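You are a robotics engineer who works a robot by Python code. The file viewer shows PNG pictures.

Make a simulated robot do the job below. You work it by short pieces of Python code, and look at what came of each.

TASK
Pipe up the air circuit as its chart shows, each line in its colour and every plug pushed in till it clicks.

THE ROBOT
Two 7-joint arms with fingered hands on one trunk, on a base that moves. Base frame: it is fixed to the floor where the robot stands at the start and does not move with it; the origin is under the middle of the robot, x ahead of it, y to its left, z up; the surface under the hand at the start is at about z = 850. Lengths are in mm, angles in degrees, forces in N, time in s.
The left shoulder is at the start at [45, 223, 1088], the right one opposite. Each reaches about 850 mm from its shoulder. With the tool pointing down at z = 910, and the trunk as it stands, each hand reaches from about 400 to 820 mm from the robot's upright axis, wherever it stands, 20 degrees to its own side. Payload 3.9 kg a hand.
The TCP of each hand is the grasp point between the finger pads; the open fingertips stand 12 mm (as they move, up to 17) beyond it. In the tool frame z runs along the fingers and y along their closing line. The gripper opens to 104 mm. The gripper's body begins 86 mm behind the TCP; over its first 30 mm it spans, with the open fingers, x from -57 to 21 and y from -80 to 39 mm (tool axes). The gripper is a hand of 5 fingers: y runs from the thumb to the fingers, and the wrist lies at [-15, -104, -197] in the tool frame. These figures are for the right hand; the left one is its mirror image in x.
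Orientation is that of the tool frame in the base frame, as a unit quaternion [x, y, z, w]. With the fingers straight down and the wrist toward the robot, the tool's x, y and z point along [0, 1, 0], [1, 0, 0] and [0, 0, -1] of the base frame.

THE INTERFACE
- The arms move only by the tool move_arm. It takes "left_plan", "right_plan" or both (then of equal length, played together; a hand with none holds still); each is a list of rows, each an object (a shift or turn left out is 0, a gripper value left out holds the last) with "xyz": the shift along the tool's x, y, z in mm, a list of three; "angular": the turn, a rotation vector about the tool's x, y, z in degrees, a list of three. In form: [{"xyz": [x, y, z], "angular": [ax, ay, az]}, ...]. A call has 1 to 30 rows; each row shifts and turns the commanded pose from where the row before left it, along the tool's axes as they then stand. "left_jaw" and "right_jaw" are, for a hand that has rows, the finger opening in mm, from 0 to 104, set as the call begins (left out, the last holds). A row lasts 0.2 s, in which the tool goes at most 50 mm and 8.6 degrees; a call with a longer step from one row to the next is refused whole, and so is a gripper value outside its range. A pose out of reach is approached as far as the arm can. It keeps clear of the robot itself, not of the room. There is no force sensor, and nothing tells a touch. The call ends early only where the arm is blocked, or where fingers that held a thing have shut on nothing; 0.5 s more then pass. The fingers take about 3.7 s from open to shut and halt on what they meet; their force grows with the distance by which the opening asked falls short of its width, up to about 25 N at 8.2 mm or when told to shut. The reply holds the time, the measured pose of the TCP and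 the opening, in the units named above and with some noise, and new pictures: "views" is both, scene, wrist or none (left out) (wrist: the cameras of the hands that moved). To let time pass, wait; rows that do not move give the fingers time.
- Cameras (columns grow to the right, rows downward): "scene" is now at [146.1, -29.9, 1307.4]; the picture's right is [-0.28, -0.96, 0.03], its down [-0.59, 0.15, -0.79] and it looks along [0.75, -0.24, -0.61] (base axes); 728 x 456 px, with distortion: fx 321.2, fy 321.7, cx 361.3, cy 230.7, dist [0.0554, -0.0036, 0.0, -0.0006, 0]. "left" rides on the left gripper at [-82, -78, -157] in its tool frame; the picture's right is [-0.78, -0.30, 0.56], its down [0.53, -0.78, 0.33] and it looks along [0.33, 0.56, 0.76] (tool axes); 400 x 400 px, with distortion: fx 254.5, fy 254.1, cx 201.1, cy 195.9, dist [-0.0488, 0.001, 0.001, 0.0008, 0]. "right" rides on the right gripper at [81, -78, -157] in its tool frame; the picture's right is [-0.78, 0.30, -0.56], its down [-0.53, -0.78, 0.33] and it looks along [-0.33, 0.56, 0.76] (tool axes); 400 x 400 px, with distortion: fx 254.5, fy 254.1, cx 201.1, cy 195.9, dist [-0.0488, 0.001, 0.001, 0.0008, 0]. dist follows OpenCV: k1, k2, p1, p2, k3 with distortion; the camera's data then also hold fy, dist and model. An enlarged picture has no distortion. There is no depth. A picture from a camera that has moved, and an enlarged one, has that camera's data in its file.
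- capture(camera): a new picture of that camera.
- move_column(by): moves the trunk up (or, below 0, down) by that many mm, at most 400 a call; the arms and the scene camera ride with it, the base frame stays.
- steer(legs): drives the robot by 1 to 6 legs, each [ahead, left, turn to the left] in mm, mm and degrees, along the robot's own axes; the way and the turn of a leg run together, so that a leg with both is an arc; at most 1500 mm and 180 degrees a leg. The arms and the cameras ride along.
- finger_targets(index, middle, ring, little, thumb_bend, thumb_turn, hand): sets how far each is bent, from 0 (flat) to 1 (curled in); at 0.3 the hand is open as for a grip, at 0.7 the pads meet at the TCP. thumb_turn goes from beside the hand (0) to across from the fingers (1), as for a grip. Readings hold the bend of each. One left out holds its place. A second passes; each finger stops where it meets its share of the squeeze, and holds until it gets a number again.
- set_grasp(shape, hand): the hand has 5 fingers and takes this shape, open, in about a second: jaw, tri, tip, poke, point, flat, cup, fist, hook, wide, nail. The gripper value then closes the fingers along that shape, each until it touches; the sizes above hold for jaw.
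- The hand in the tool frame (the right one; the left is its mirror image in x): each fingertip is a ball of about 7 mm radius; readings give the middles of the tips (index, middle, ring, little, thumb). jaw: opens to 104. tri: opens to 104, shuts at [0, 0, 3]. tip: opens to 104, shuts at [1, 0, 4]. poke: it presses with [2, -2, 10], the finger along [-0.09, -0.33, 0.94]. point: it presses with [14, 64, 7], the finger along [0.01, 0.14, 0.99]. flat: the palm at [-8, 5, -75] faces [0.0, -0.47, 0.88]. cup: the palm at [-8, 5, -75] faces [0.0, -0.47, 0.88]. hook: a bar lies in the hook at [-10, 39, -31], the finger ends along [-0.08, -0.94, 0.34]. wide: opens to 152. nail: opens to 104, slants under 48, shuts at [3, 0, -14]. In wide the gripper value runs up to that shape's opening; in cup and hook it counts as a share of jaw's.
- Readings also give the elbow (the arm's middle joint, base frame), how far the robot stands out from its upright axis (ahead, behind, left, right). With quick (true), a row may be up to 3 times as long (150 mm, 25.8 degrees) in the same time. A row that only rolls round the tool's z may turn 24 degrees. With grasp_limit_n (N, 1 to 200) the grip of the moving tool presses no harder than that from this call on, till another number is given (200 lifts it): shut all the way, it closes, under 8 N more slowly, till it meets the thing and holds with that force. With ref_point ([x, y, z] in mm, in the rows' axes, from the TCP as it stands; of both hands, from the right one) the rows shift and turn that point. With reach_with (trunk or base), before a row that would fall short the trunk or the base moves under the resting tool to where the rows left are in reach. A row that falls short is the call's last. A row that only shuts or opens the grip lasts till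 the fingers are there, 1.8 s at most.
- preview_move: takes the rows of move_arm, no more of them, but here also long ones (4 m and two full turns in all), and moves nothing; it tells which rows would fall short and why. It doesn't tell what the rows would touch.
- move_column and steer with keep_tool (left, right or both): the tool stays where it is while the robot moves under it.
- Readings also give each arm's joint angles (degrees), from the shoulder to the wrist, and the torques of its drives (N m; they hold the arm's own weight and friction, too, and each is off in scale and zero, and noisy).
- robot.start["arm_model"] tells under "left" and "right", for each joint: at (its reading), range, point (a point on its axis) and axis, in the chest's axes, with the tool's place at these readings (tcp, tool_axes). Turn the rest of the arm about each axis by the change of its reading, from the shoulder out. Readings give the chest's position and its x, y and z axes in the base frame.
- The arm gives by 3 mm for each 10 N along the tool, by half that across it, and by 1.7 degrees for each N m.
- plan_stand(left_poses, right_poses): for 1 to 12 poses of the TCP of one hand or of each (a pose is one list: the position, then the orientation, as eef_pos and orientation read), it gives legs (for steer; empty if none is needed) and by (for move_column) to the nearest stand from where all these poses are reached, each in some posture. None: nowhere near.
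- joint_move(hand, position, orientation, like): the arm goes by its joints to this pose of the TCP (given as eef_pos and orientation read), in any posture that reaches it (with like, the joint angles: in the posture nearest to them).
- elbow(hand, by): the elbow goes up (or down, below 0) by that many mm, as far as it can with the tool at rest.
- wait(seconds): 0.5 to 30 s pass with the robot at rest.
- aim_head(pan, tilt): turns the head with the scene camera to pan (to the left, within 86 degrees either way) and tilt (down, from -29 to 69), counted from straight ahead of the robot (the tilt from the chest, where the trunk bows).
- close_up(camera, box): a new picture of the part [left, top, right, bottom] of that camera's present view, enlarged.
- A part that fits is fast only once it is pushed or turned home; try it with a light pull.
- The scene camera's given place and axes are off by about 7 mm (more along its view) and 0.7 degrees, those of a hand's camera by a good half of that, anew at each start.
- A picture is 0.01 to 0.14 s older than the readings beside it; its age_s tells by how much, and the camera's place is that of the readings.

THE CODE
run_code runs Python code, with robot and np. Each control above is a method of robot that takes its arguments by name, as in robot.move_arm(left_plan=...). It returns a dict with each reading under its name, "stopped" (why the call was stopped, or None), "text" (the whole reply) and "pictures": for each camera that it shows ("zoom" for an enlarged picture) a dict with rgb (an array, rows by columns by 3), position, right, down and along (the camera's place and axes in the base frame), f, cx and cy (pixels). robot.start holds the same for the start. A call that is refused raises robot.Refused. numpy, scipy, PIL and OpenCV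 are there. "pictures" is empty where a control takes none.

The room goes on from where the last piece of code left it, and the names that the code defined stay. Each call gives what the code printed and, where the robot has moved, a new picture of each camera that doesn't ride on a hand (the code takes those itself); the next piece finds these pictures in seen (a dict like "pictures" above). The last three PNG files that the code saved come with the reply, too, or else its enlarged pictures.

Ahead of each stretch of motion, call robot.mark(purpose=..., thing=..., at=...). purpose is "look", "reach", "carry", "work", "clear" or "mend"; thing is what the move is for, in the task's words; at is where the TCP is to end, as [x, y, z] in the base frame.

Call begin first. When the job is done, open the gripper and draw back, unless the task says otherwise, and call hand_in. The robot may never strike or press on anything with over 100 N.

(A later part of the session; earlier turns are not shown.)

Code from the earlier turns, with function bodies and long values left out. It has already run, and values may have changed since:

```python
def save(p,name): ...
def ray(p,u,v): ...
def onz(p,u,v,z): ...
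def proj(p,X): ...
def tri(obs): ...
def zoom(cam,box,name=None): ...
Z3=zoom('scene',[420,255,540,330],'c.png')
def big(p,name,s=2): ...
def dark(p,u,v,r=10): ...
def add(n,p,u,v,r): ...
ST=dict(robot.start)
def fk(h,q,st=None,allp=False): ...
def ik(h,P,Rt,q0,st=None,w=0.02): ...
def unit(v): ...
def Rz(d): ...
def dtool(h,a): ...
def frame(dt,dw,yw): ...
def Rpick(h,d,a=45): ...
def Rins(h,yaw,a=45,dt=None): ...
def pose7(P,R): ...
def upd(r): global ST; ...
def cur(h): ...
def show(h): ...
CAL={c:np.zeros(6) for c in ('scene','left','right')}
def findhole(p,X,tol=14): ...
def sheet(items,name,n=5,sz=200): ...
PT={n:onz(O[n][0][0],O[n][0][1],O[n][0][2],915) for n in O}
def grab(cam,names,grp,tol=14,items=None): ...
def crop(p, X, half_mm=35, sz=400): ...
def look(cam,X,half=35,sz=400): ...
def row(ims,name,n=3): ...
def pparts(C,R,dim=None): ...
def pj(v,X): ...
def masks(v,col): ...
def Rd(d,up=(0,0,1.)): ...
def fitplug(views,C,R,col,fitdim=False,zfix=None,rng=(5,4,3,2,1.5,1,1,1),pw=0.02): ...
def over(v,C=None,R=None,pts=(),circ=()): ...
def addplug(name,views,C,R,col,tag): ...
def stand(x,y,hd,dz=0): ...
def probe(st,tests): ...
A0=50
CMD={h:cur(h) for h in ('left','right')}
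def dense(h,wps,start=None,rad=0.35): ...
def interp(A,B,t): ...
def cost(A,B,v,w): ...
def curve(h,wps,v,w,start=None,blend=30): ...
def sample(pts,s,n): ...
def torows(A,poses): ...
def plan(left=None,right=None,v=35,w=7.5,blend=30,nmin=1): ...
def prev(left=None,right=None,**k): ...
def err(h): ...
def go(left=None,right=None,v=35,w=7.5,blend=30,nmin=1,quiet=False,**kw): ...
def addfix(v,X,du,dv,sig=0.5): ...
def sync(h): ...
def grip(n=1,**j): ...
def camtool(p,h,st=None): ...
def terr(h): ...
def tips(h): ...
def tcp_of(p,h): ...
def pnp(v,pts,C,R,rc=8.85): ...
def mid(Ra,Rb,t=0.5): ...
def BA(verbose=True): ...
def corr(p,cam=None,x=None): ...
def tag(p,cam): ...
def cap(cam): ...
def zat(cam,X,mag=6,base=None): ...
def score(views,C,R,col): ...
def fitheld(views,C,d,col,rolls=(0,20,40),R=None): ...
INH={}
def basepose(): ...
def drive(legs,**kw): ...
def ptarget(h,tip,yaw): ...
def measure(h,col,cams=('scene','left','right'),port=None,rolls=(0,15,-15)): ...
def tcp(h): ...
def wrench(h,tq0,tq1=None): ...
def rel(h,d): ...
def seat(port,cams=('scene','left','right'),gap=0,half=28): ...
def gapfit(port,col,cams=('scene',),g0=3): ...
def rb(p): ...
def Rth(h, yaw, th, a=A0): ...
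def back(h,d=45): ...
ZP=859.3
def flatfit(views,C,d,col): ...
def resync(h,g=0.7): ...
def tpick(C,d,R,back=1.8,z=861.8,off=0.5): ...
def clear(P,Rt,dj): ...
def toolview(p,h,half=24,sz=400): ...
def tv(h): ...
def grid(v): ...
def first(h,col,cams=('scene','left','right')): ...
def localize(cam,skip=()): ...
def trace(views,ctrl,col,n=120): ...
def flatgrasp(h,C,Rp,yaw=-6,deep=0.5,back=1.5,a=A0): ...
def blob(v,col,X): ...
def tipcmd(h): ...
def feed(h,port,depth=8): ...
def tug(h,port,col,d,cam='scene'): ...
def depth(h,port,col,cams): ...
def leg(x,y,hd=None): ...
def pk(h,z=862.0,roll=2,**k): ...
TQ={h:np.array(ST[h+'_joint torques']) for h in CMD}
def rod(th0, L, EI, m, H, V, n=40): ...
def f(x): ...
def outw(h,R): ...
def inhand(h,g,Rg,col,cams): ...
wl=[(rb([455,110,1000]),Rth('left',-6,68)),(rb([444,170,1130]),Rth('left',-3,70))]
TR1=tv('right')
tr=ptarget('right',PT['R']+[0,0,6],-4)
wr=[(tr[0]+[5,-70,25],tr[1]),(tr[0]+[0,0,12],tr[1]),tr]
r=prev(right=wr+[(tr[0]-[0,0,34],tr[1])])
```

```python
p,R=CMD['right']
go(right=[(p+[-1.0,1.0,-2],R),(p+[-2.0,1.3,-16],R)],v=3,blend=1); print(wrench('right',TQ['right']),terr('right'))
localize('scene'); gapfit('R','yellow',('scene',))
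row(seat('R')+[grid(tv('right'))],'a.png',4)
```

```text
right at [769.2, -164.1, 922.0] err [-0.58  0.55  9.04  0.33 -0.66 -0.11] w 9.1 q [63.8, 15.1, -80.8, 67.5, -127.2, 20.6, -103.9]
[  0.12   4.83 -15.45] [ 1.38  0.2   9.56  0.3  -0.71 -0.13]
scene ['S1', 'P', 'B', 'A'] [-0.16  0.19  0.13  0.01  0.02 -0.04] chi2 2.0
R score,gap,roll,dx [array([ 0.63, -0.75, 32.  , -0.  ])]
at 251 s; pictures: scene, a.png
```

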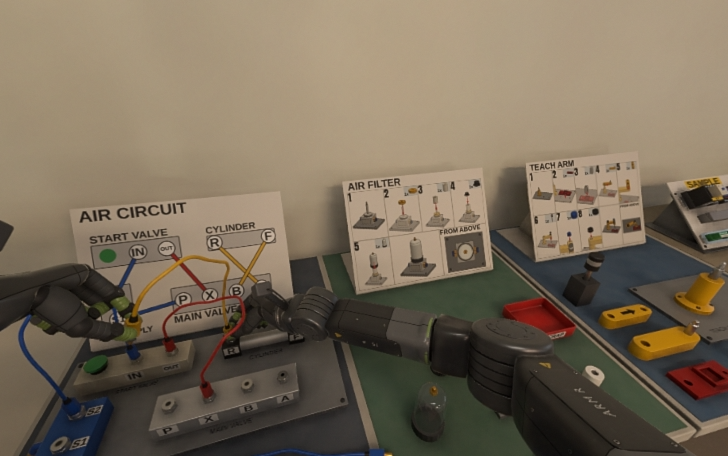

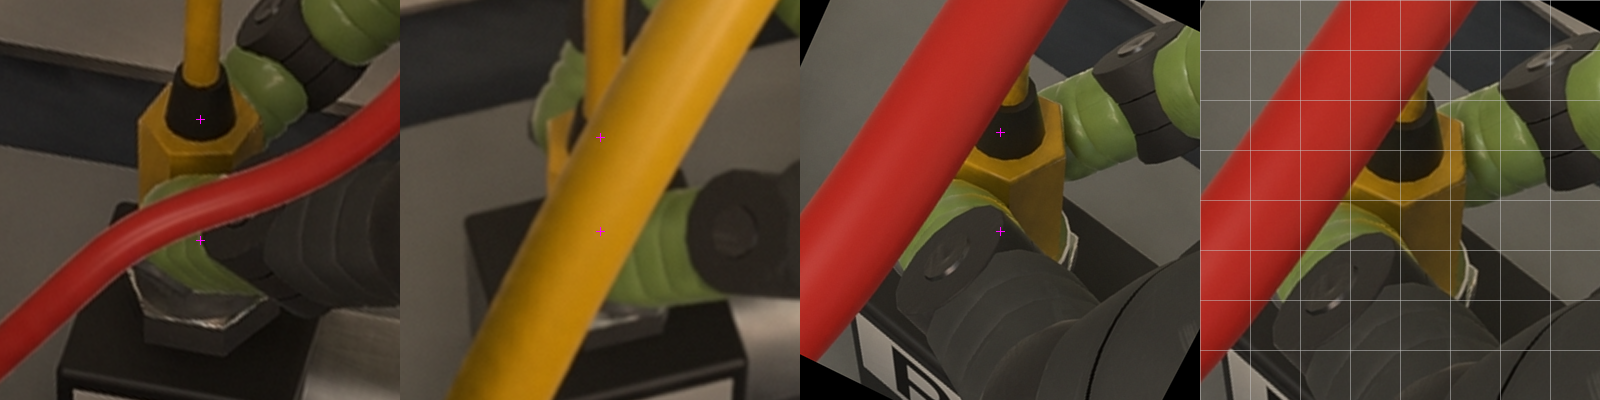

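```python
tug('right','R','yellow',[1.0,0,13])
localize('left'); resync('left',0.7); row(first('left','yellow',('scene','left')),'b.png')
tl=ptarget('left',PT['A']+[0,0,6],36)
wr=[(CMD['right'][0]+[-3,-48,18],CMD['right'][1]),([735,-320,975],Rins('right',-6,A0)),([680,-385,985],Rins('right',-6,A0))]
wl=[([590,-170,1085],Rth('left',12,78)),(tl[0]+[-12,0,50],tl[1]),tl]
r=prev(left=wl,right=wr); r=prev(left=wl+[(tl[0]-[0,0,32],tl[1])])
q,e=ik('left',*tl,np.array(ST['left_joint angles'])); print(q,e,fk('left',q,None,True)[2][3])
```

```text
right at [771.1, -163.3, 924.4] err [ 0.32  1.35 -1.56 -0.38 -0.06 -0.2 ] w 10.2 q [64.3, 15.4, -80.6, 68.5, -127.4, 22.3, -103.4]
[1.18 1.13 1.  ] [ 0.34  1.12 -0.84 -0.35 -0.02 -0.11]
scene ['S1', 'P', 'B', 'A'] [-0.17  0.13  0.04  0.01  0.01 -0.06] chi2 1.2
R score,gap,roll,dx [array([ 0.49, -1.  , 36.  , -0.  ])]
left ['S1', 'B', 'A'] [ 0.3   0.19  0.38 -0.02 -0.03 -0.12] chi2 1.4
left resync [ 0.41  0.76 -0.28 -0.18 -0.02 -0.03]
held C [ 619.53  -79.99 1124.96] d [-0.033, 0.353, -0.935] tilt 20.7 tip [ 618.7   -71.19 1101.63] scores [272, 274, 281, 262]
left in hand [0.04 0.58 3.7 ] [ 0.77 -0.05  0.63] roll 25.699098714119618
9 every row is in reach
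left fingertips at the last pose, as now bent (base frame): [[653.0, -240.0, 941.0], [608.0, -205.0, 972.0], [598.0, -194.0, 963.0], [590.0, -184.0, 958.0], [632.0, -253.0, 941.0]]
right fingertips at the last pose, as now bent (base frame): [[694.0, -382.0, 983.0], [672.0, -436.0, 1017.0], [669.0, -450.0, 1008.0], [667.0, -462.0, 1002.0], [669.0, -382.0, 983.0]]
10 every row is in reach
left fingertips at the last pose, as now bent (base frame): [[653.0, -240.0, 909.0], [608.0, -205.0, 940.0], [598.0, -194.0, 931.0], [590.0, -184.0, 926.0], [632.0, -253.0, 909.0]]
[ 54.9   26.84 -86.12 115.78  -5.72 -86.64 146.77] 0.024592324125034867 [ 458.34  126.12 1047.13]
at 253 s; pictures: scene, a.png, b.png
```

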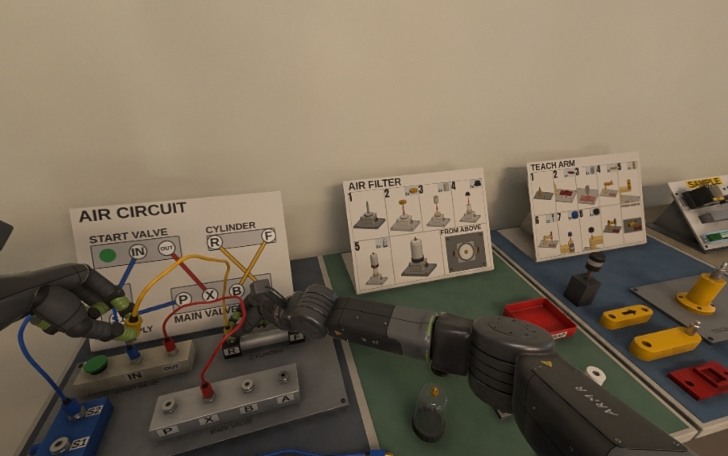

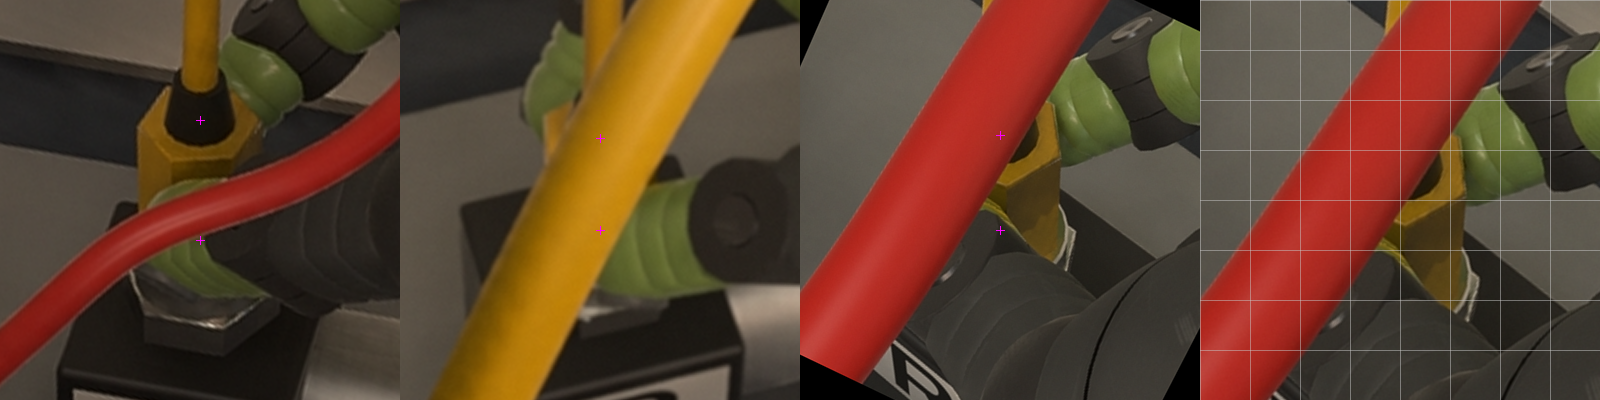

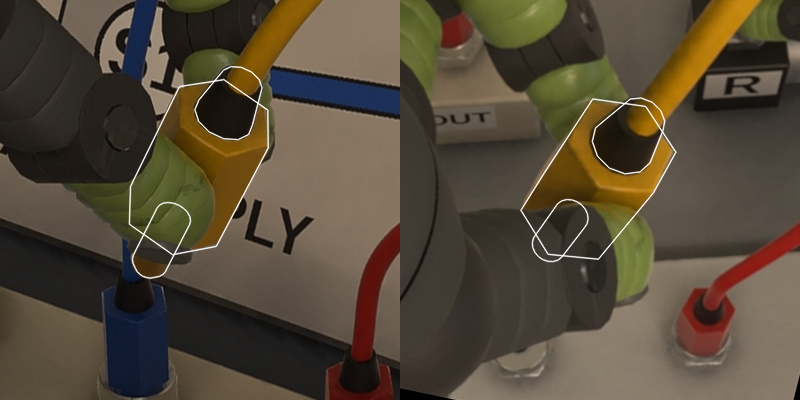

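```python
go(right=rel('right',[0,0,2.5]),v=6); F=wrench('right',TQ['right']); e=(terr('right')+err('right'))/2; print(F,e); localize('scene'); gapfit('R','yellow',('scene',))
assert e[2]<-2
tl=ptarget('left',PT['A']+[0,0,6],43)
wr=[(CMD['right'][0]+[-3,-48,18],CMD['right'][1]),([735,-320,975],Rins('right',-6,A0)),([680,-385,985],Rins('right',-6,A0))]
wl=[([590,-170,1085],Rth('left',15,78)),(tl[0]+[-12,0,50],tl[1]),tl]
r=prev(left=wl,right=wr); assert 'every row' in r['text']
robot.mark(purpose='clear',thing='yellow plug in R',at=[680,-385,985]); grip(right=32)
robot.mark(purpose='carry',thing='yellow plug, to A',at=tl[0].tolist())
TL1=tv('left')
go(left=wl,right=wr,v=22,w=5,blend=25); show('left')
for c in CAL: localize(c)
row(measure('left','yellow',port='A')+[grid(TL1),grid(tv('left')),cap('right')],'a.png')
```

```text
right at [769.9, -163.5, 925.0] err [-0.88  1.15 -3.46 -0.3   0.16 -0.1 ] w 7.8 q [64.3, 15.6, -80.5, 69.0, -127.5, 22.6, -103.1]
[ 0.86 -1.23  5.95] [-0.77  0.99 -2.88 -0.31  0.17 -0.07]
scene ['S1', 'P', 'B', 'A'] [-0.21  0.17  0.08  0.01  0.01 -0.04] chi2 2.0
R score,gap,roll,dx [array([ 0.44, -1.  , 48.  , -0.  ])]
10 every row is in reach
left fingertips at the last pose, as now bent (base frame): [[652.0, -239.0, 941.0], [603.0, -209.0, 972.0], [592.0, -200.0, 963.0], [583.0, -191.0, 958.0], [633.0, -254.0, 941.0]]
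right fingertips at the last pose, as now bent (base frame): [[693.0, -382.0, 983.0], [672.0, -434.0, 1017.0], [669.0, -450.0, 1008.0], [667.0, -462.0, 1002.0], [670.0, -383.0, 982.0]]
right w 32.0 tips [[-0.2, 24.9, 4.1], [0.8, -23.7, 2.8]] err [-0.78  2.75 -0.86 -0.19  0.05 -0.06]
left at [639.9, -244.7, 943.3] err [-1.11 -1.07  2.05  0.23 -0.1  -0.36] w 9.4 q [55.9, 23.2, -87.5, 114.3, -5.8, -94.8, 151.0]
right at [677.8, -382.7, 983.9] err [-2.2   2.3  -1.1  -0.07 -0.15  0.2 ] w 32.0 q [68.8, 55.3, -82.6, 99.0, -100.0, 22.2, -121.7]
left pos [639.9, -244.7, 943.3] w 9.4 q [55.9, 23.2, -87.5, 114.3, -5.8, -94.8, 151.0] 
  tips [[-0.8, 11.1, 3.8], [8.6, -1.7, -58.2], [25.6, -4.9, -64.6], [36.9, -5.3, -71.0], [-1.4, -12.7, 2.3]] bend [0.66, 1.0, 1.0, 1.0, 0.66, 1.0] 
  tq [15.35, -1.59, 5.07, 3.23, -1.17, 0.09, -0.15] elbow [462.0, 103.0, 1048.8]
scene ['S1', 'P', 'F'] [-0.4   0.16  0.41  0.    0.01 -0.05] chi2 1.6
left ['P', 'F'] [-0.63  0.42  0.98 -0.05 -0.06  0.03] chi2 2.1
right ['F', 'A'] [0.11 0.11 1.36 0.   0.06 0.01] chi2 2.4
held C [ 642.53 -246.18  939.61] d [-0.019, -0.013, -1.0] tilt 1.3 tip [ 642.05 -246.51  914.67] scores [310, 310, 308]
left in hand [-0.6  -0.71  3.26] [ 0.77 -0.08  0.63] ('tip-port', array([-1.42, -1.29,  6.71]))
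at 259 s; pictures: scene, a.png
```

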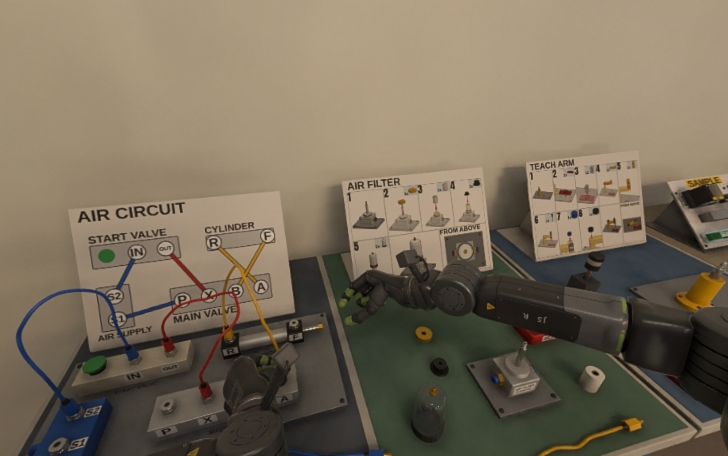

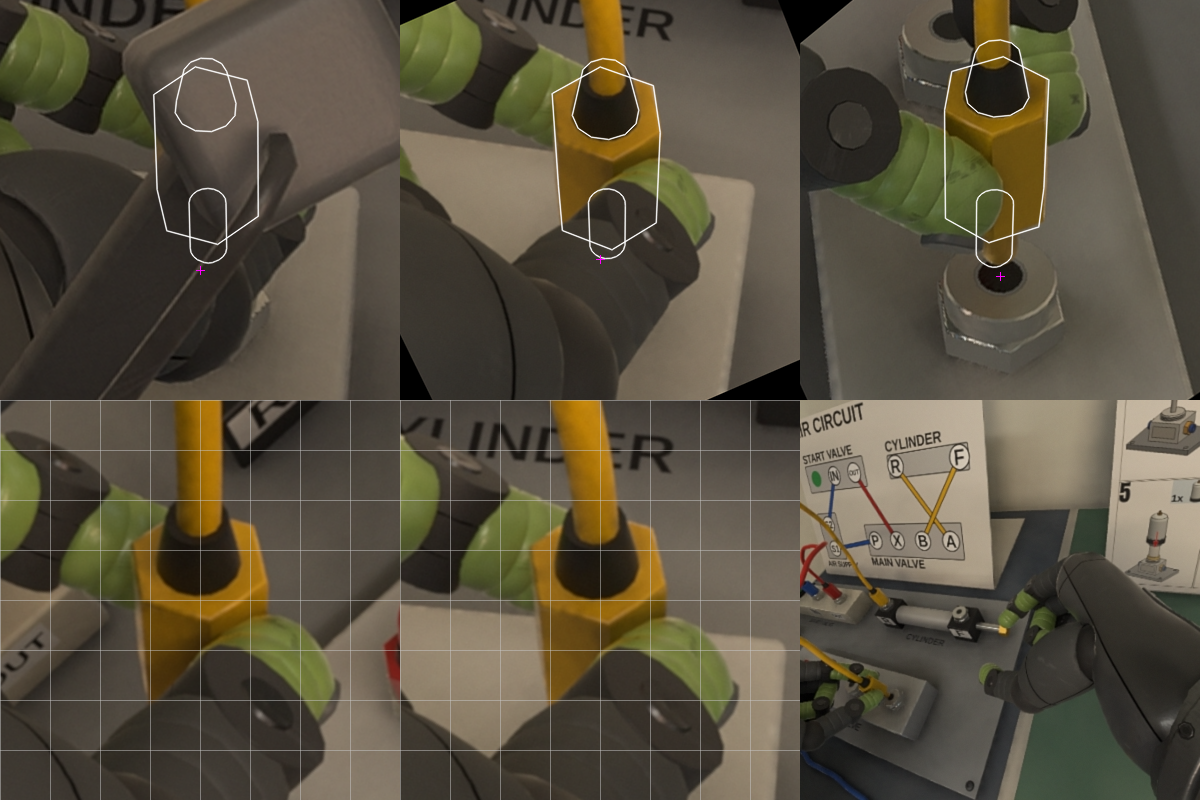

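```python
INH['left']=(INH['left'][0]+CMD['left'][1].T@[0.5,0.2,0],INH['left'][1])
feed('left','A')
localize('right'); localize('left'); t,c=depth('left','A','yellow',('left','right'))
if t[2]<-3.5 and np.linalg.norm(c[:2])<2.5:
    go(left=rel('left',[-1.0-0.5*c[0],-0.8-0.5*c[1],-15.5]),v=3); print(wrench('left',TQ['left']),terr('left'))
    localize('right'); gapfit('A','yellow',('right',))
row(seat('A')+[grid(tv('left'))],'a.png',4)
```

```text
left at [641.6, -244.0, 930.1] err [-0.32 -1.46  3.57  0.07 -0.33  0.06] w 9.5 q [54.6, 23.0, -87.9, 112.8, -7.4, -93.7, 151.8]
force [ 0.95 -0.17 -4.36] [ 0.07 -1.07  3.88 -0.05 -0.3   0.06]
right ['F'] [-0.48  0.3  -0.1  -0.04 -0.06 -0.  ] chi2 0.6
left ['P', 'F'] [-0.24  0.25 -0.03 -0.04 -0.04  0.08] chi2 0.6
held C [ 643.28 -245.54  928.22] d [-0.029, -0.017, -0.999] tilt 1.9 tip [ 642.56 -245.95  903.29] scores [371]
tip-port [-0.9  -0.72 -4.67] centre-port [-0.18 -0.31 20.27]
left at [641.1, -243.8, 921.2] err [ 0.08 -0.61 10.17 -0.18 -0.78  0.14] w 9.4 q [50.8, 22.8, -85.8, 111.5, -11.0, -92.1, 150.3]
[ -0.22  -2.22 -13.15] [ 0.99  0.57  9.56 -0.22 -0.81 -0.  ]
right ['F'] [-0.69  0.65 -0.16 -0.08 -0.09 -0.01] chi2 1.8
A score,gap,roll,dx [array([ 0.55, -1.  , 16.  , -0.  ])]
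at 262 s; pictures: scene, a.png
```

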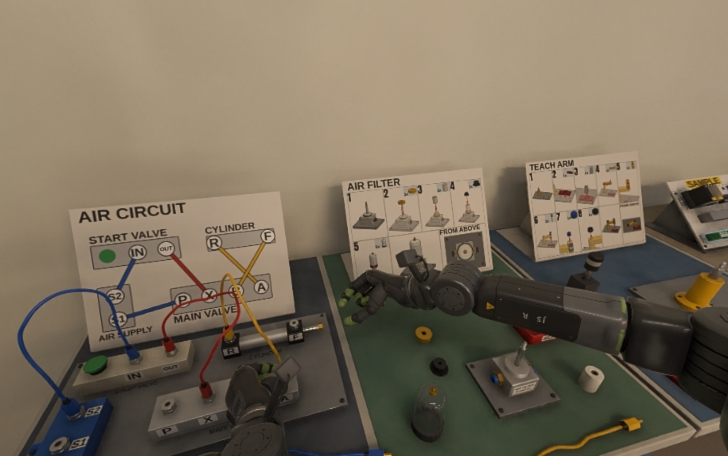

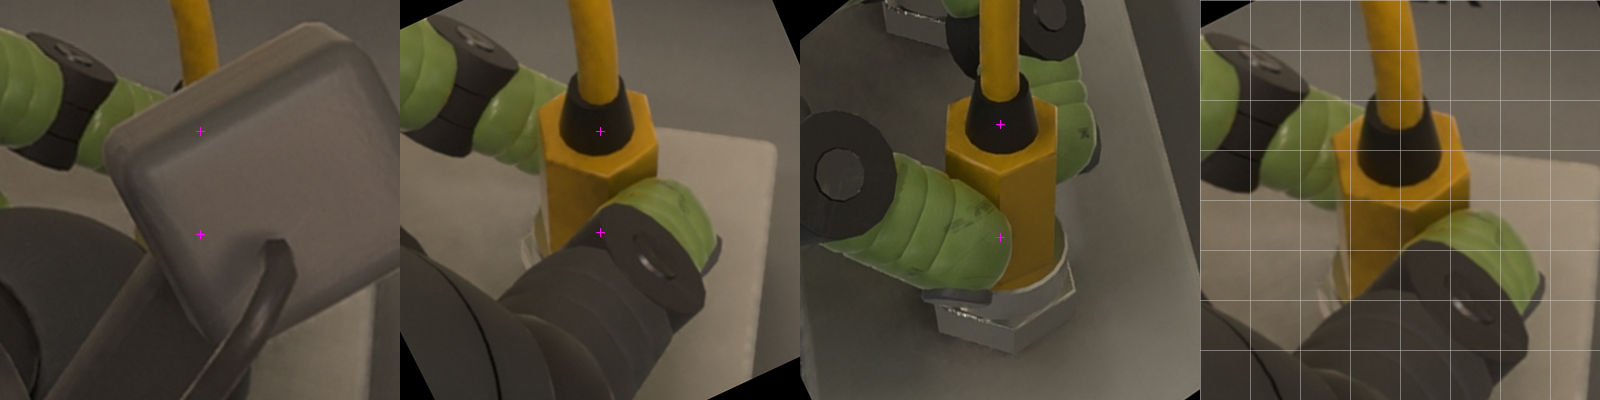

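```python
tug('left','A','yellow',[1.0,0.8,15],'right')
localize('scene'); sc=corr(cap('scene'))
g2=onz(sc,632,425,ZP); v2=[look('scene',g2)]; CzR,RzR=flatfit(v2,g2,[-.1,-1,0],'yellow')
g1=onz(corr(Z3),521,365,ZP); v1_=[crop(Z3,g1)]; CzL,RzL=flatfit(v1_,g1,[.1,1,0],'yellow')
row([over(v1_[0],CzL,RzL),over(v2[0],CzR,RzR)],'b.png')
print('element',onz(sc,590,386,852),'bowl',onz(sc,428,428,855),'filter plate',[onz(sc,u,v,858) for u,v in [(500,412),(560,398),(468,364)]])
ts=[('left','y2L',CzL,Rpick('left',RzL[:,2],A0)),('right','y2R',CzR,Rpick('right',RzR[:,2],A0)),('left','B',PT['B']+[0,0,15],Rins('left',62,A0)),('right','F',PT['F']+[0,0,15],Rins('right',-6,A0))]
for s in [(-40,-540,-6),(-40,-600,-6),(160,-330,-6),(150,-290,-6)]:
    print(s); probe(stand(*s),ts)
```

```text
left at [641.8, -243.7, 924.2] err [-0.22 -1.31 -1.83  0.23  0.28  0.01] w 9.1 q [51.1, 22.8, -84.9, 112.3, -9.5, -93.0, 148.9]
[0.47 0.61 8.82] [-0.98 -0.09 -1.83  0.25  0.19  0.13]
right ['F'] [-0.15  0.04 -0.03 -0.   -0.02  0.  ] chi2 0.0
A score,gap,roll,dx [array([ 0.39, -1.  ,  4.  , -0.4 ])]
scene ['S1', 'P', 'F'] [-0.12  0.12  0.31 -0.    0.   -0.04] chi2 0.4
flat [ 373.33 -801.66  859.3 ] [-0.094, -0.996, -0.0]
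flat [ 415.48 -377.3   859.3 ] [0.099, 0.995, -0.0]
element [ 449.23 -809.93  852.  ] bowl [ 489.34 -467.82  855.  ] filter plate [array([ 466.24, -604.04,  858.  ]), array([ 448.8 , -728.75,  858.  ]), array([ 566.91, -612.5 ,  858.  ])]
(-40, -540, -6)
   left y2L [  57.   33.  -89.  110.   11. -109.   59.] 0.0 [ 254. -185. 1061.]
   right y2R [  66.   34. -100.  110. -162.  105. -113.] 0.0 [ 192. -955. 1103.]
   left B [ 31.  41. -24.  80.   9. -50. 109.] 0.0 [ 166. -126. 1013.]
   right F [  72.  -21.  -90.   20. -126.   11.  -93.] 142.0 [ 250. -657. 1127.]
(-40, -600, -6)
   left y2L [  54.   43.  -85.  115.    9. -103.   56.] 0.0 [ 225. -193. 1070.]
   right y2R [  64.   24.  -97.  106. -162.  111. -112.] 0.0 [ 214. -966. 1082.]
   left B [ 31.  45. -21.  75.  16. -43. 102.] 0.0 [ 158. -167. 1025.]
   right F [  72.  -21.  -90.   25. -143.   12.  -76.] 174.8 [ 249. -717. 1125.]
(160, -330, -6)
   left y2L [  82.  -21. -123.  102.   66. -113.  115.] 6.6 [ 480. -273. 1166.]
   right y2R [ 102.   81. -145.  135. -162.   81. -115.] 48.3 [ 185. -880. 1219.]
   left B [ 18.  35. -45. 125. -19. -91. 133.] 0.0 [315.  55. 961.]
   right F [  49.   10.  -54.   73. -138.   39. -117.] 0.0 [ 398. -621. 1012.]
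(150, -290, -6)
   left y2L [  79.  -21. -119.   95.   61. -113.  108.] 17.6 [ 467. -233. 1151.]
   right y2R [ 112.  103. -145.  130. -162.   64. -139.] 43.5 [  61. -828. 1186.]
   left B [ 24.  29. -50. 120. -20. -94. 133.] 0.0 [332.  62. 955.]
   right F [  49.   14.  -52.   72. -130.   38. -123.] 0.0 [ 385. -603. 1018.]
at 264 s; pictures: scene, a.png, b.png
```

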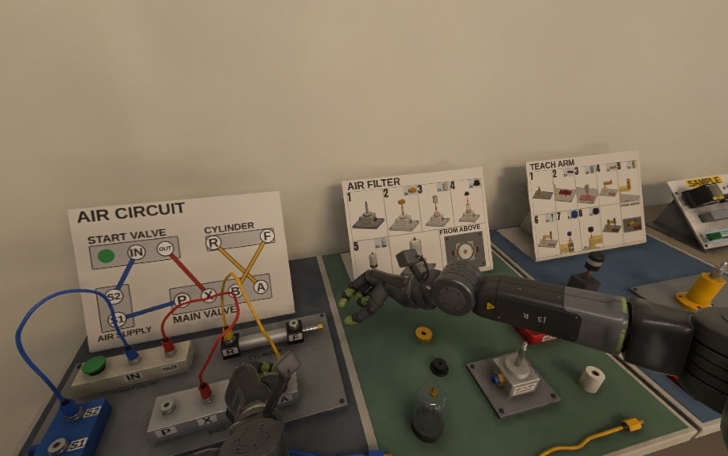

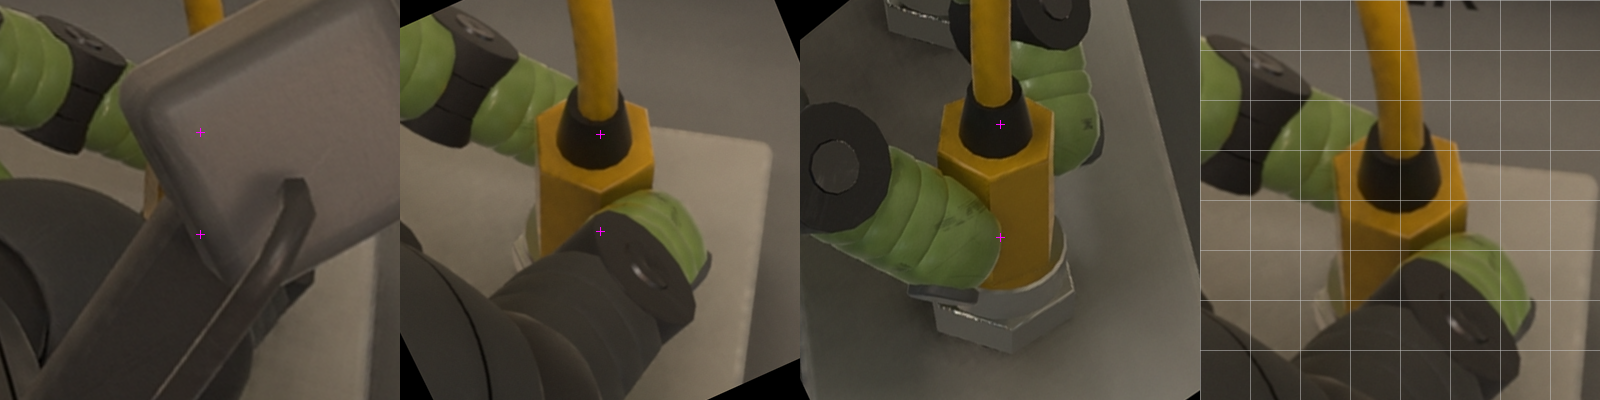

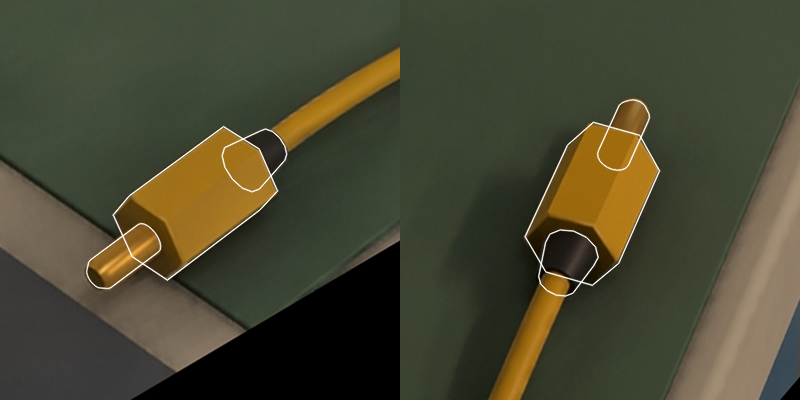

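```python
wl=[back('left',45),([560,-150,1000],Rth('left',15,65)),(rb([420,180,1010]),Rth('left',-6,40))]; wr=[(rb([450,-180,1035]),Rth('right',-6,40))]
r=prev(left=wl,right=wr); assert 'every row' in r['text']
robot.mark(purpose='clear',thing='yellow plug in A',at=wl[-1][0].tolist()); grip(left=30)
go(left=wl,right=wr,blend=25)
localize('scene'); row([look('scene',PT[n]+[0,0,8],28) for n in ('R','A')],'b.png'); zoom('scene',[100,230,380,440],'c.png')
robot.mark(purpose='reach',thing='the two plugs of the second yellow line',at=(CzL+[0,0,4]).tolist())
drive([leg(-40,-550)]); show('left');show('right')
for c in CAL: localize(c)
for h in CMD: resync(h,0.95)
vl=[look('left',CzL),look('scene',CzL)]; vr=[look('right',CzR),look('scene',CzR)]
row([over(v,CzL,RzL) for v in vl]+[over(v,CzR,RzR) for v in vr],'a.png',4)
```

```text
12 every row is in reach
left fingertips at the last pose, as now bent (base frame): [[607.0, -68.0, 1006.0], [595.0, -56.0, 1069.0], [595.0, -40.0, 1075.0], [595.0, -28.0, 1081.0], [585.0, -63.0, 1007.0]]
right fingertips at the last pose, as now bent (base frame): [[610.0, -427.0, 1031.0], [581.0, -433.0, 1082.0], [576.0, -449.0, 1090.0], [573.0, -460.0, 1097.0], [562.0, -422.0, 1032.0]]
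left w 29.7 tips [[0.4, 21.6, 4.3], [0.2, -23.4, 2.9]] err [-0.72 -1.81  1.37  0.07 -0.21  0.14]
left at [595.9, -67.9, 1009.8] err [-1.05 -3.16 -0.2  -0.07  0.25  0.16] w 29.7 q [78.2, 54.6, -79.3, 130.2, 49.3, -85.0, 75.0]
right at [585.7, -423.3, 1035.1] err [-0.93  2.54  0.1  -0.08  0.09 -0.08] w 32.0 q [91.1, 53.1, -88.6, 124.4, -124.2, 79.8, -106.0]
scene ['S1', 'P', 'F', 'B'] [-0.13  0.11  0.29 -0.   -0.   -0.05] chi2 0.6
base [-34.9, -554.7, -6.1]
left [-2.89  0.9  -0.1  -0.05  0.09 -0.24]
right [-5.96  3.89  0.6   0.05  0.02 -0.4 ]
left pos [398.5, -421.1, 1010.2] w 29.7 q [78.3, 54.7, -79.3, 130.2, 49.4, -85.0, 75.0] 
  tips [[0.4, 21.6, 4.3], [8.1, -2.8, -46.7], [24.2, -6.9, -54.8], [36.0, -8.1, -62.0], [0.2, -23.4, 2.9]] bend [0.58, 0.93, 0.95, 0.96, 0.59, 1.0] 
  tq [14.55, -0.18, 5.54, 0.33, -0.78, 0.27, -0.04] elbow [230.9, -98.9, 1184.5]
right pos [386.9, -778.8, 1035.4] w 32.0 q [91.0, 53.1, -88.6, 124.4, -124.2, 79.7, -106.1] 
  tips [[-0.2, 24.9, 4.1], [-8.9, -3.7, -46.9], [-24.9, -7.2, -55.0], [-36.6, -9.0, -62.2], [0.8, -23.7, 2.8]] bend [0.56, 0.93, 0.95, 0.97, 0.57, 1.0] 
  tq [17.25, 0.41, 6.58, -0.26, -0.96, -0.25, 0.06] elbow [134.7, -1045.5, 1226.9]
scene ['F'] [-0.02  0.08 -0.03 -0.03 -0.01 -0.02] chi2 0.1
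left ['F'] [ 0.33 -0.08  0.1   0.01  0.07  0.02] chi2 0.4
right not localized
left resync [-2.96 -0.04 -0.18 -0.08  0.17 -0.21]
right resync [-5.88  3.24  0.49  0.03  0.01 -0.37]
at 272 s; pictures: scene, b.png, c.png, a.png
```

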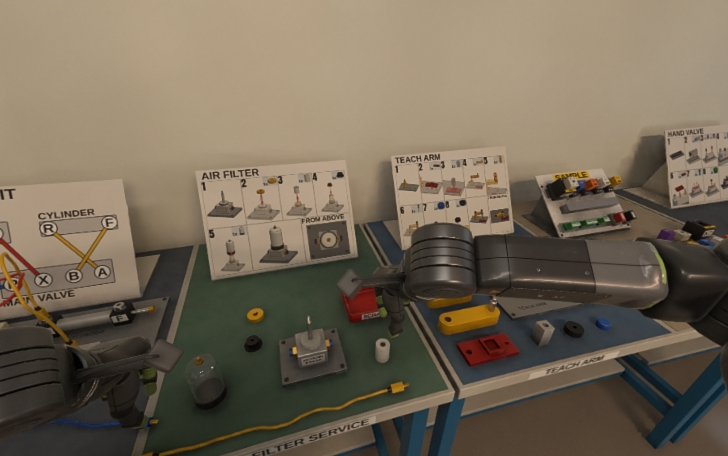

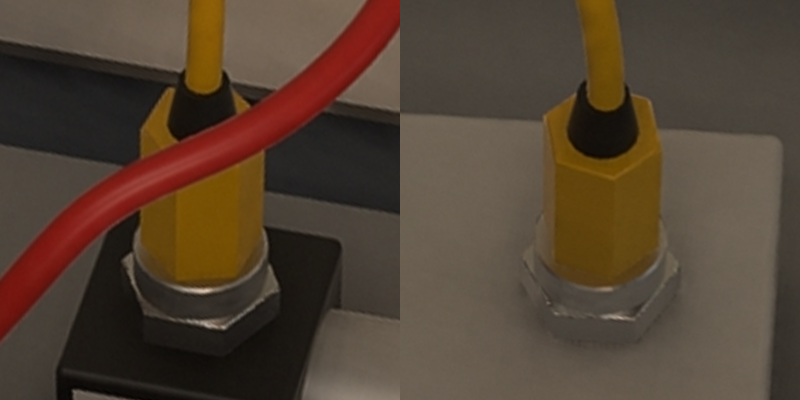

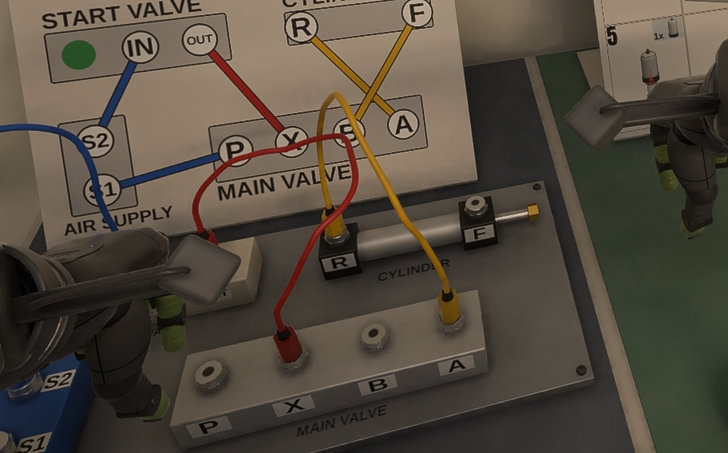

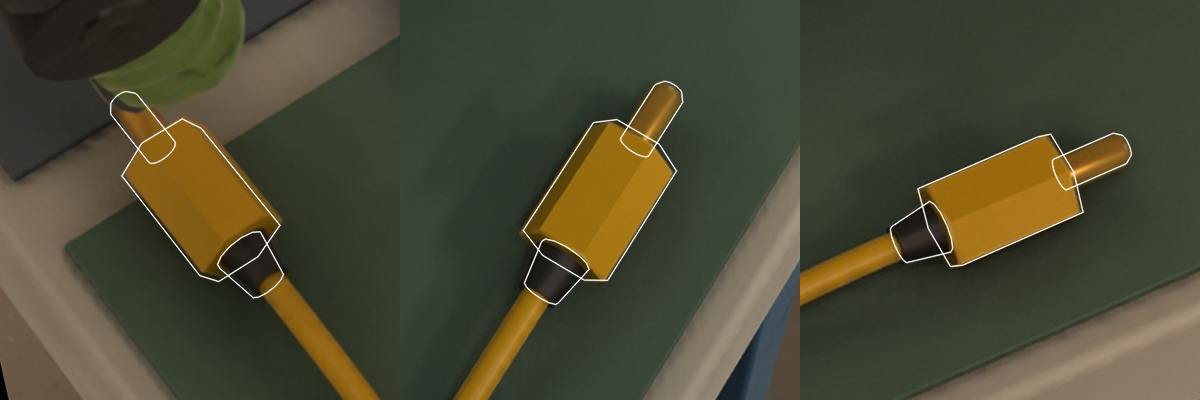

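```python
import inspect
show('left');show('right')
```

```text
left pos [398.5, -421.1, 1010.2] w 29.7 q [78.3, 54.7, -79.3, 130.2, 49.4, -85.0, 75.0] 
  tips [[0.4, 21.6, 4.3], [8.1, -2.8, -46.7], [24.2, -6.9, -54.8], [36.0, -8.1, -62.0], [0.2, -23.4, 2.9]] bend [0.58, 0.93, 0.95, 0.96, 0.59, 1.0] 
  tq [14.55, -0.18, 5.54, 0.33, -0.78, 0.27, -0.04] elbow [230.9, -98.9, 1184.5]
right pos [386.9, -778.8, 1035.4] w 32.0 q [91.0, 53.1, -88.6, 124.4, -124.2, 79.7, -106.1] 
  tips [[-0.2, 24.9, 4.1], [-8.9, -3.7, -46.9], [-24.9, -7.2, -55.0], [-36.6, -9.0, -62.2], [0.8, -23.7, 2.8]] bend [0.56, 0.93, 0.95, 0.97, 0.57, 1.0] 
  tq [17.25, 0.41, 6.58, -0.26, -0.96, -0.25, 0.06] elbow [134.7, -1045.5, 1226.9]
at 272 s; pictures: none, as the robot has not moved
```

```python
PK={'left':[CzL+[0.4,0,0],RzL],'right':[CzR,RzR]}
W={h:[pk(h,890,roll=-3)] for h in PK}
r=prev(**W); assert 'every row' in r['text']
robot.mark(purpose='reach',thing='the two plugs of the second yellow line',at=pk('left',roll=-3)[0].tolist())
go(**W,v=30,left_jaw=28,right_jaw=28)
ims=[]
for h in PK:
    print(h,terr(h)); v=look(h,PK[h][0]+[0,0,10],40); ims.append(over(v,*PK[h],circ=[(t,7) for t in tips(h)])); globals()['hv_'+h]=v
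for h in PK:
    v=look('scene',PK[h][0]+[0,0,10],40); globals()['hs_'+h]=v
    if v is not None: ims.append(over(v,*PK[h],circ=[(t,7) for t in tips(h)]))
row(ims,'a.png',4)
```

```text
7 every row is in reach
left fingertips at the last pose, as now bent (base frame): [[437.0, -380.0, 888.0], [408.0, -404.0, 931.0], [403.0, -396.0, 948.0], [402.0, -391.0, 960.0], [393.0, -376.0, 887.0]]
right fingertips at the last pose, as now bent (base frame): [[398.0, -803.0, 888.0], [370.0, -774.0, 931.0], [365.0, -781.0, 947.0], [362.0, -784.0, 959.0], [350.0, -797.0, 886.0]]
left at [415.7, -380.6, 890.1] err [-0.2   0.17  0.1   0.01  0.08 -0.31] w 28.4 q [72.6, 34.4, -104.1, 115.3, 21.0, -108.0, 72.0]
right at [373.3, -797.7, 888.8] err [-0.71  0.55 -1.2  -0.01 -0.13 -0.1 ] w 28.2 q [85.7, 26.3, -119.7, 113.3, -147.7, 102.4, -95.5]
left [-0.49  0.33  0.97  0.02  0.17 -0.38]
right [ 1.09 -0.99  0.21 -0.05 -0.24 -0.03]
at 274 s; pictures: scene, a.png
```

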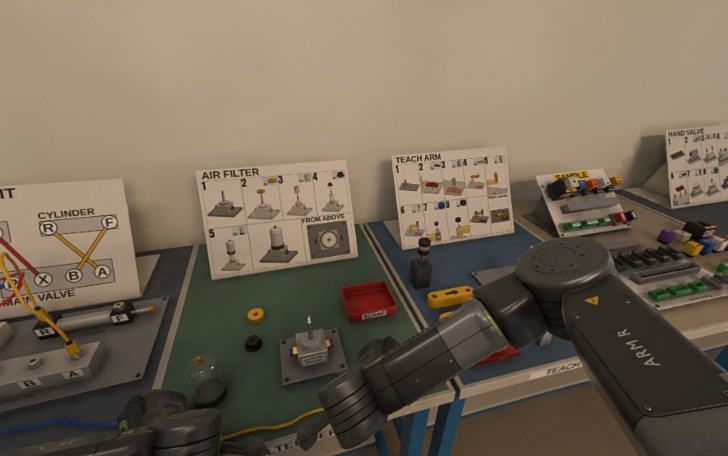

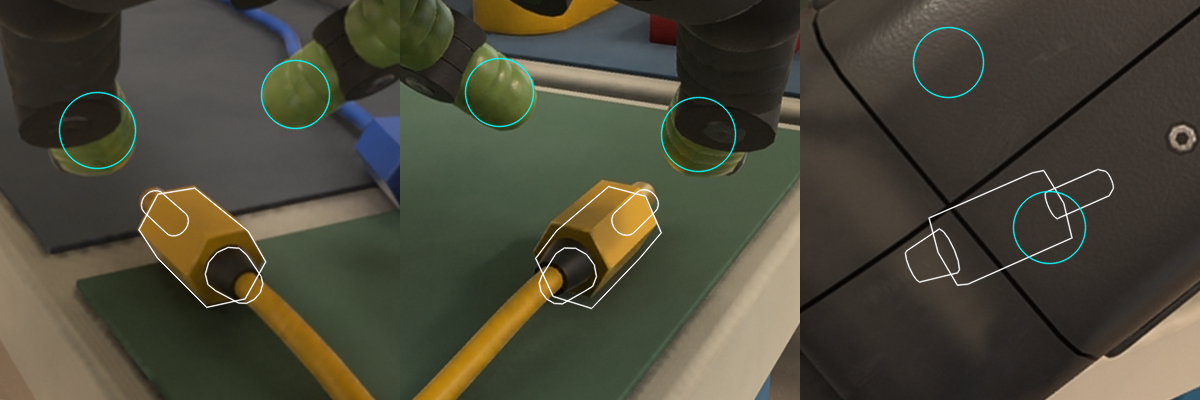

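```python
ims=[]
for h,v0 in(('left',vl),('right',vr)):
    vs=[look(h,PK[h][0],28) for i in range(3)]
    for v in vs: flatfit([v],PK[h][0],PK[h][1][:,2],'yellow')
    C,R_=flatfit(vs[:2]+[v for v in v0 if v is not None],PK[h][0],PK[h][1][:,2],'yellow'); globals()['N_'+h]=[C,R_]
    ims+= [over(v,C,R_) for v in vs[:1]+[v for v in v0 if v is not None]]
    print(h,terr(h),err(h))
row(ims,'a.png',3)
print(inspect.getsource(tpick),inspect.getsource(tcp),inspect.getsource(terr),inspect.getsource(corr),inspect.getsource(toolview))
```

```text
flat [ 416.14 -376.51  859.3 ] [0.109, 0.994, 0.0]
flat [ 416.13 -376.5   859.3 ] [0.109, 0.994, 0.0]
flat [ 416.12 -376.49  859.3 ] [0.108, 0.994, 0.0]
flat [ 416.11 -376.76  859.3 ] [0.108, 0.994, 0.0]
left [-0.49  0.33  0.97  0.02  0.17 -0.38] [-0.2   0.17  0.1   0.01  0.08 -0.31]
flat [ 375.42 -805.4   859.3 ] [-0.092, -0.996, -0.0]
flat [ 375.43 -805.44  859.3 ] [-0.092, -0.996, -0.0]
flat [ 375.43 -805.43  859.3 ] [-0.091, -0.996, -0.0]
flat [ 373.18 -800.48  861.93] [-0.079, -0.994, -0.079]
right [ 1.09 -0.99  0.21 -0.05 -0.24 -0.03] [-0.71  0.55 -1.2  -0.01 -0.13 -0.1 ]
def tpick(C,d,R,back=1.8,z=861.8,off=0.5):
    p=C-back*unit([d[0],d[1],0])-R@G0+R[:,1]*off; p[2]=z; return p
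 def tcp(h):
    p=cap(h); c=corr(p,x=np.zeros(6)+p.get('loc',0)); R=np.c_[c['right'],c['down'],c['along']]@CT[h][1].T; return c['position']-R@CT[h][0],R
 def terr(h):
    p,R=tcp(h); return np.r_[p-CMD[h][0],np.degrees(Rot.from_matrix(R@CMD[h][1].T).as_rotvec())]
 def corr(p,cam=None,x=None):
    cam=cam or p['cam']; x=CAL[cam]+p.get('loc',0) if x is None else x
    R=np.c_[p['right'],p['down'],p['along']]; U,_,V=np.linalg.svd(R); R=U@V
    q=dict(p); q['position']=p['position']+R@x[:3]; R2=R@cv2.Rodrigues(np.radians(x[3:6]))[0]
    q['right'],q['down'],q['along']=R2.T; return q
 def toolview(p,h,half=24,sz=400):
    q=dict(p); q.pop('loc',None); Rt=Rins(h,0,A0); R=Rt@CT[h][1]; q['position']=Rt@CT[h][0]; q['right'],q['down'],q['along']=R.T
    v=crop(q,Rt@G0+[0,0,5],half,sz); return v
at 274 s; pictures: a.png
```

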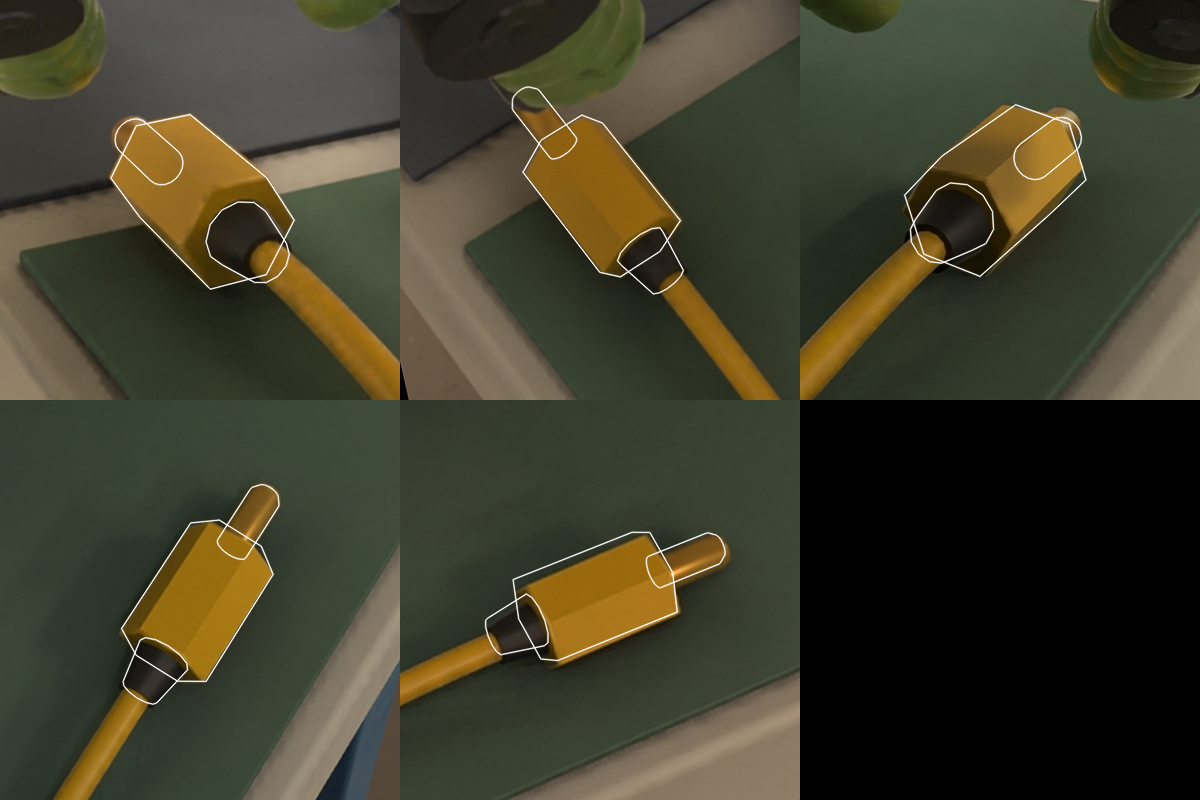

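```python
PK['left']=[np.array([416.3,-376.9,ZP]),N_left[1]]; PK['right']=[np.array([373.8,-802.5,ZP]),RzR]
W={'left':[pk('left',862.0,roll=-3)],'right':[pk('right',862.3,roll=-3)]}
go(**W,v=12)
grip(left=0,right=0); upd(robot.wait(seconds=1.5))
for h in PK: print(h,ST[h+'_gripper_width'],terr(h),err(h))
row([grid(tv(h)) for h in PK],'a.png',2)
```

```text
left at [415.5, -380.4, 862.8] err [-0.79 -0.03  0.8  -0.05  0.17 -0.29] w 28.4 q [69.7, 33.7, -105.5, 112.2, 18.0, -105.2, 72.9]
right at [374.8, -798.1, 861.2] err [ 0.32  1.   -1.1   0.23  0.09 -0.18] w 29.1 q [82.8, 25.1, -121.4, 110.0, -149.9, 100.3, -94.2]
left w 4.9 tips [[-1.9, 4.6, 3.9], [-0.6, -18.7, 2.6]] err [-1.89 -0.53  1.1  -0.24  0.01 -0.27]
right w 7.9 tips [[1.8, 2.7, 3.4], [-0.8, -19.9, 2.9]] err [-0.58  0.9   1.7   0.05 -0.41 -0.16]
left 4.9 [-1.53  1.02  1.99  0.07  0.12 -0.43] [-1.99 -0.53  1.1  -0.09 -0.   -0.27]
right 7.0 [-0.44  0.79  0.94 -0.   -0.22 -0.14] [-0.88  1.1   1.8   0.03 -0.23 -0.15]
at 279 s; pictures: scene, a.png
```

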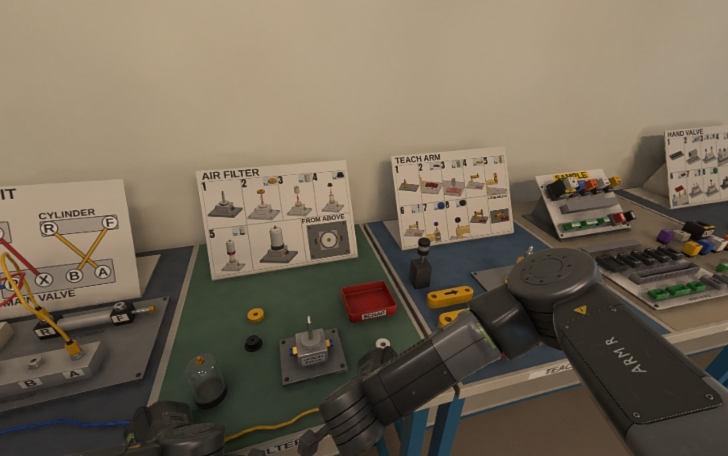

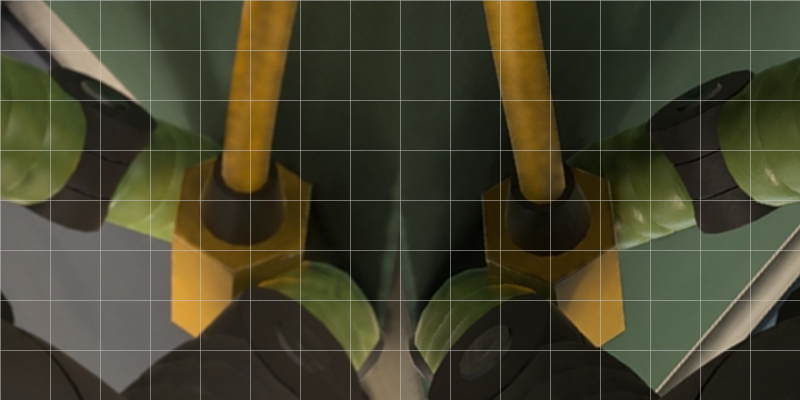

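```python
robot.mark(purpose='carry',thing='second yellow line to ports F and B',at=(PT['F']+[0,0,35]).tolist())
go(left=rel('left',[0,-2,14]),right=rel('right',[0,2,14]),v=4)
for h in PK: print(h,ST[h+'_gripper_width'],terr(h),err(h))
row([grid(tv(h)) for h in PK],'a.png',2)
```

```text
left at [414.3, -382.2, 876.1] err [-1.99  0.17  0.1  -0.15  0.19 -0.55] w 7.4 q [70.7, 34.0, -104.4, 113.9, 19.1, -106.7, 72.0]
right at [374.7, -797.1, 876.6] err [ 0.22 -0.    0.3   0.14 -0.13 -0.1 ] w 9.9 q [84.3, 25.5, -120.6, 111.6, -148.6, 101.4, -94.6]
left 7.4 [-0.3   1.09  1.01 -0.01  0.11 -0.39] [-1.99  0.17  0.1  -0.15  0.19 -0.55]
right 9.9 [ 0.56 -0.32  0.64 -0.01 -0.12 -0.13] [ 0.22 -0.    0.3   0.14 -0.13 -0.1 ]
at 280 s; pictures: scene, a.png
```

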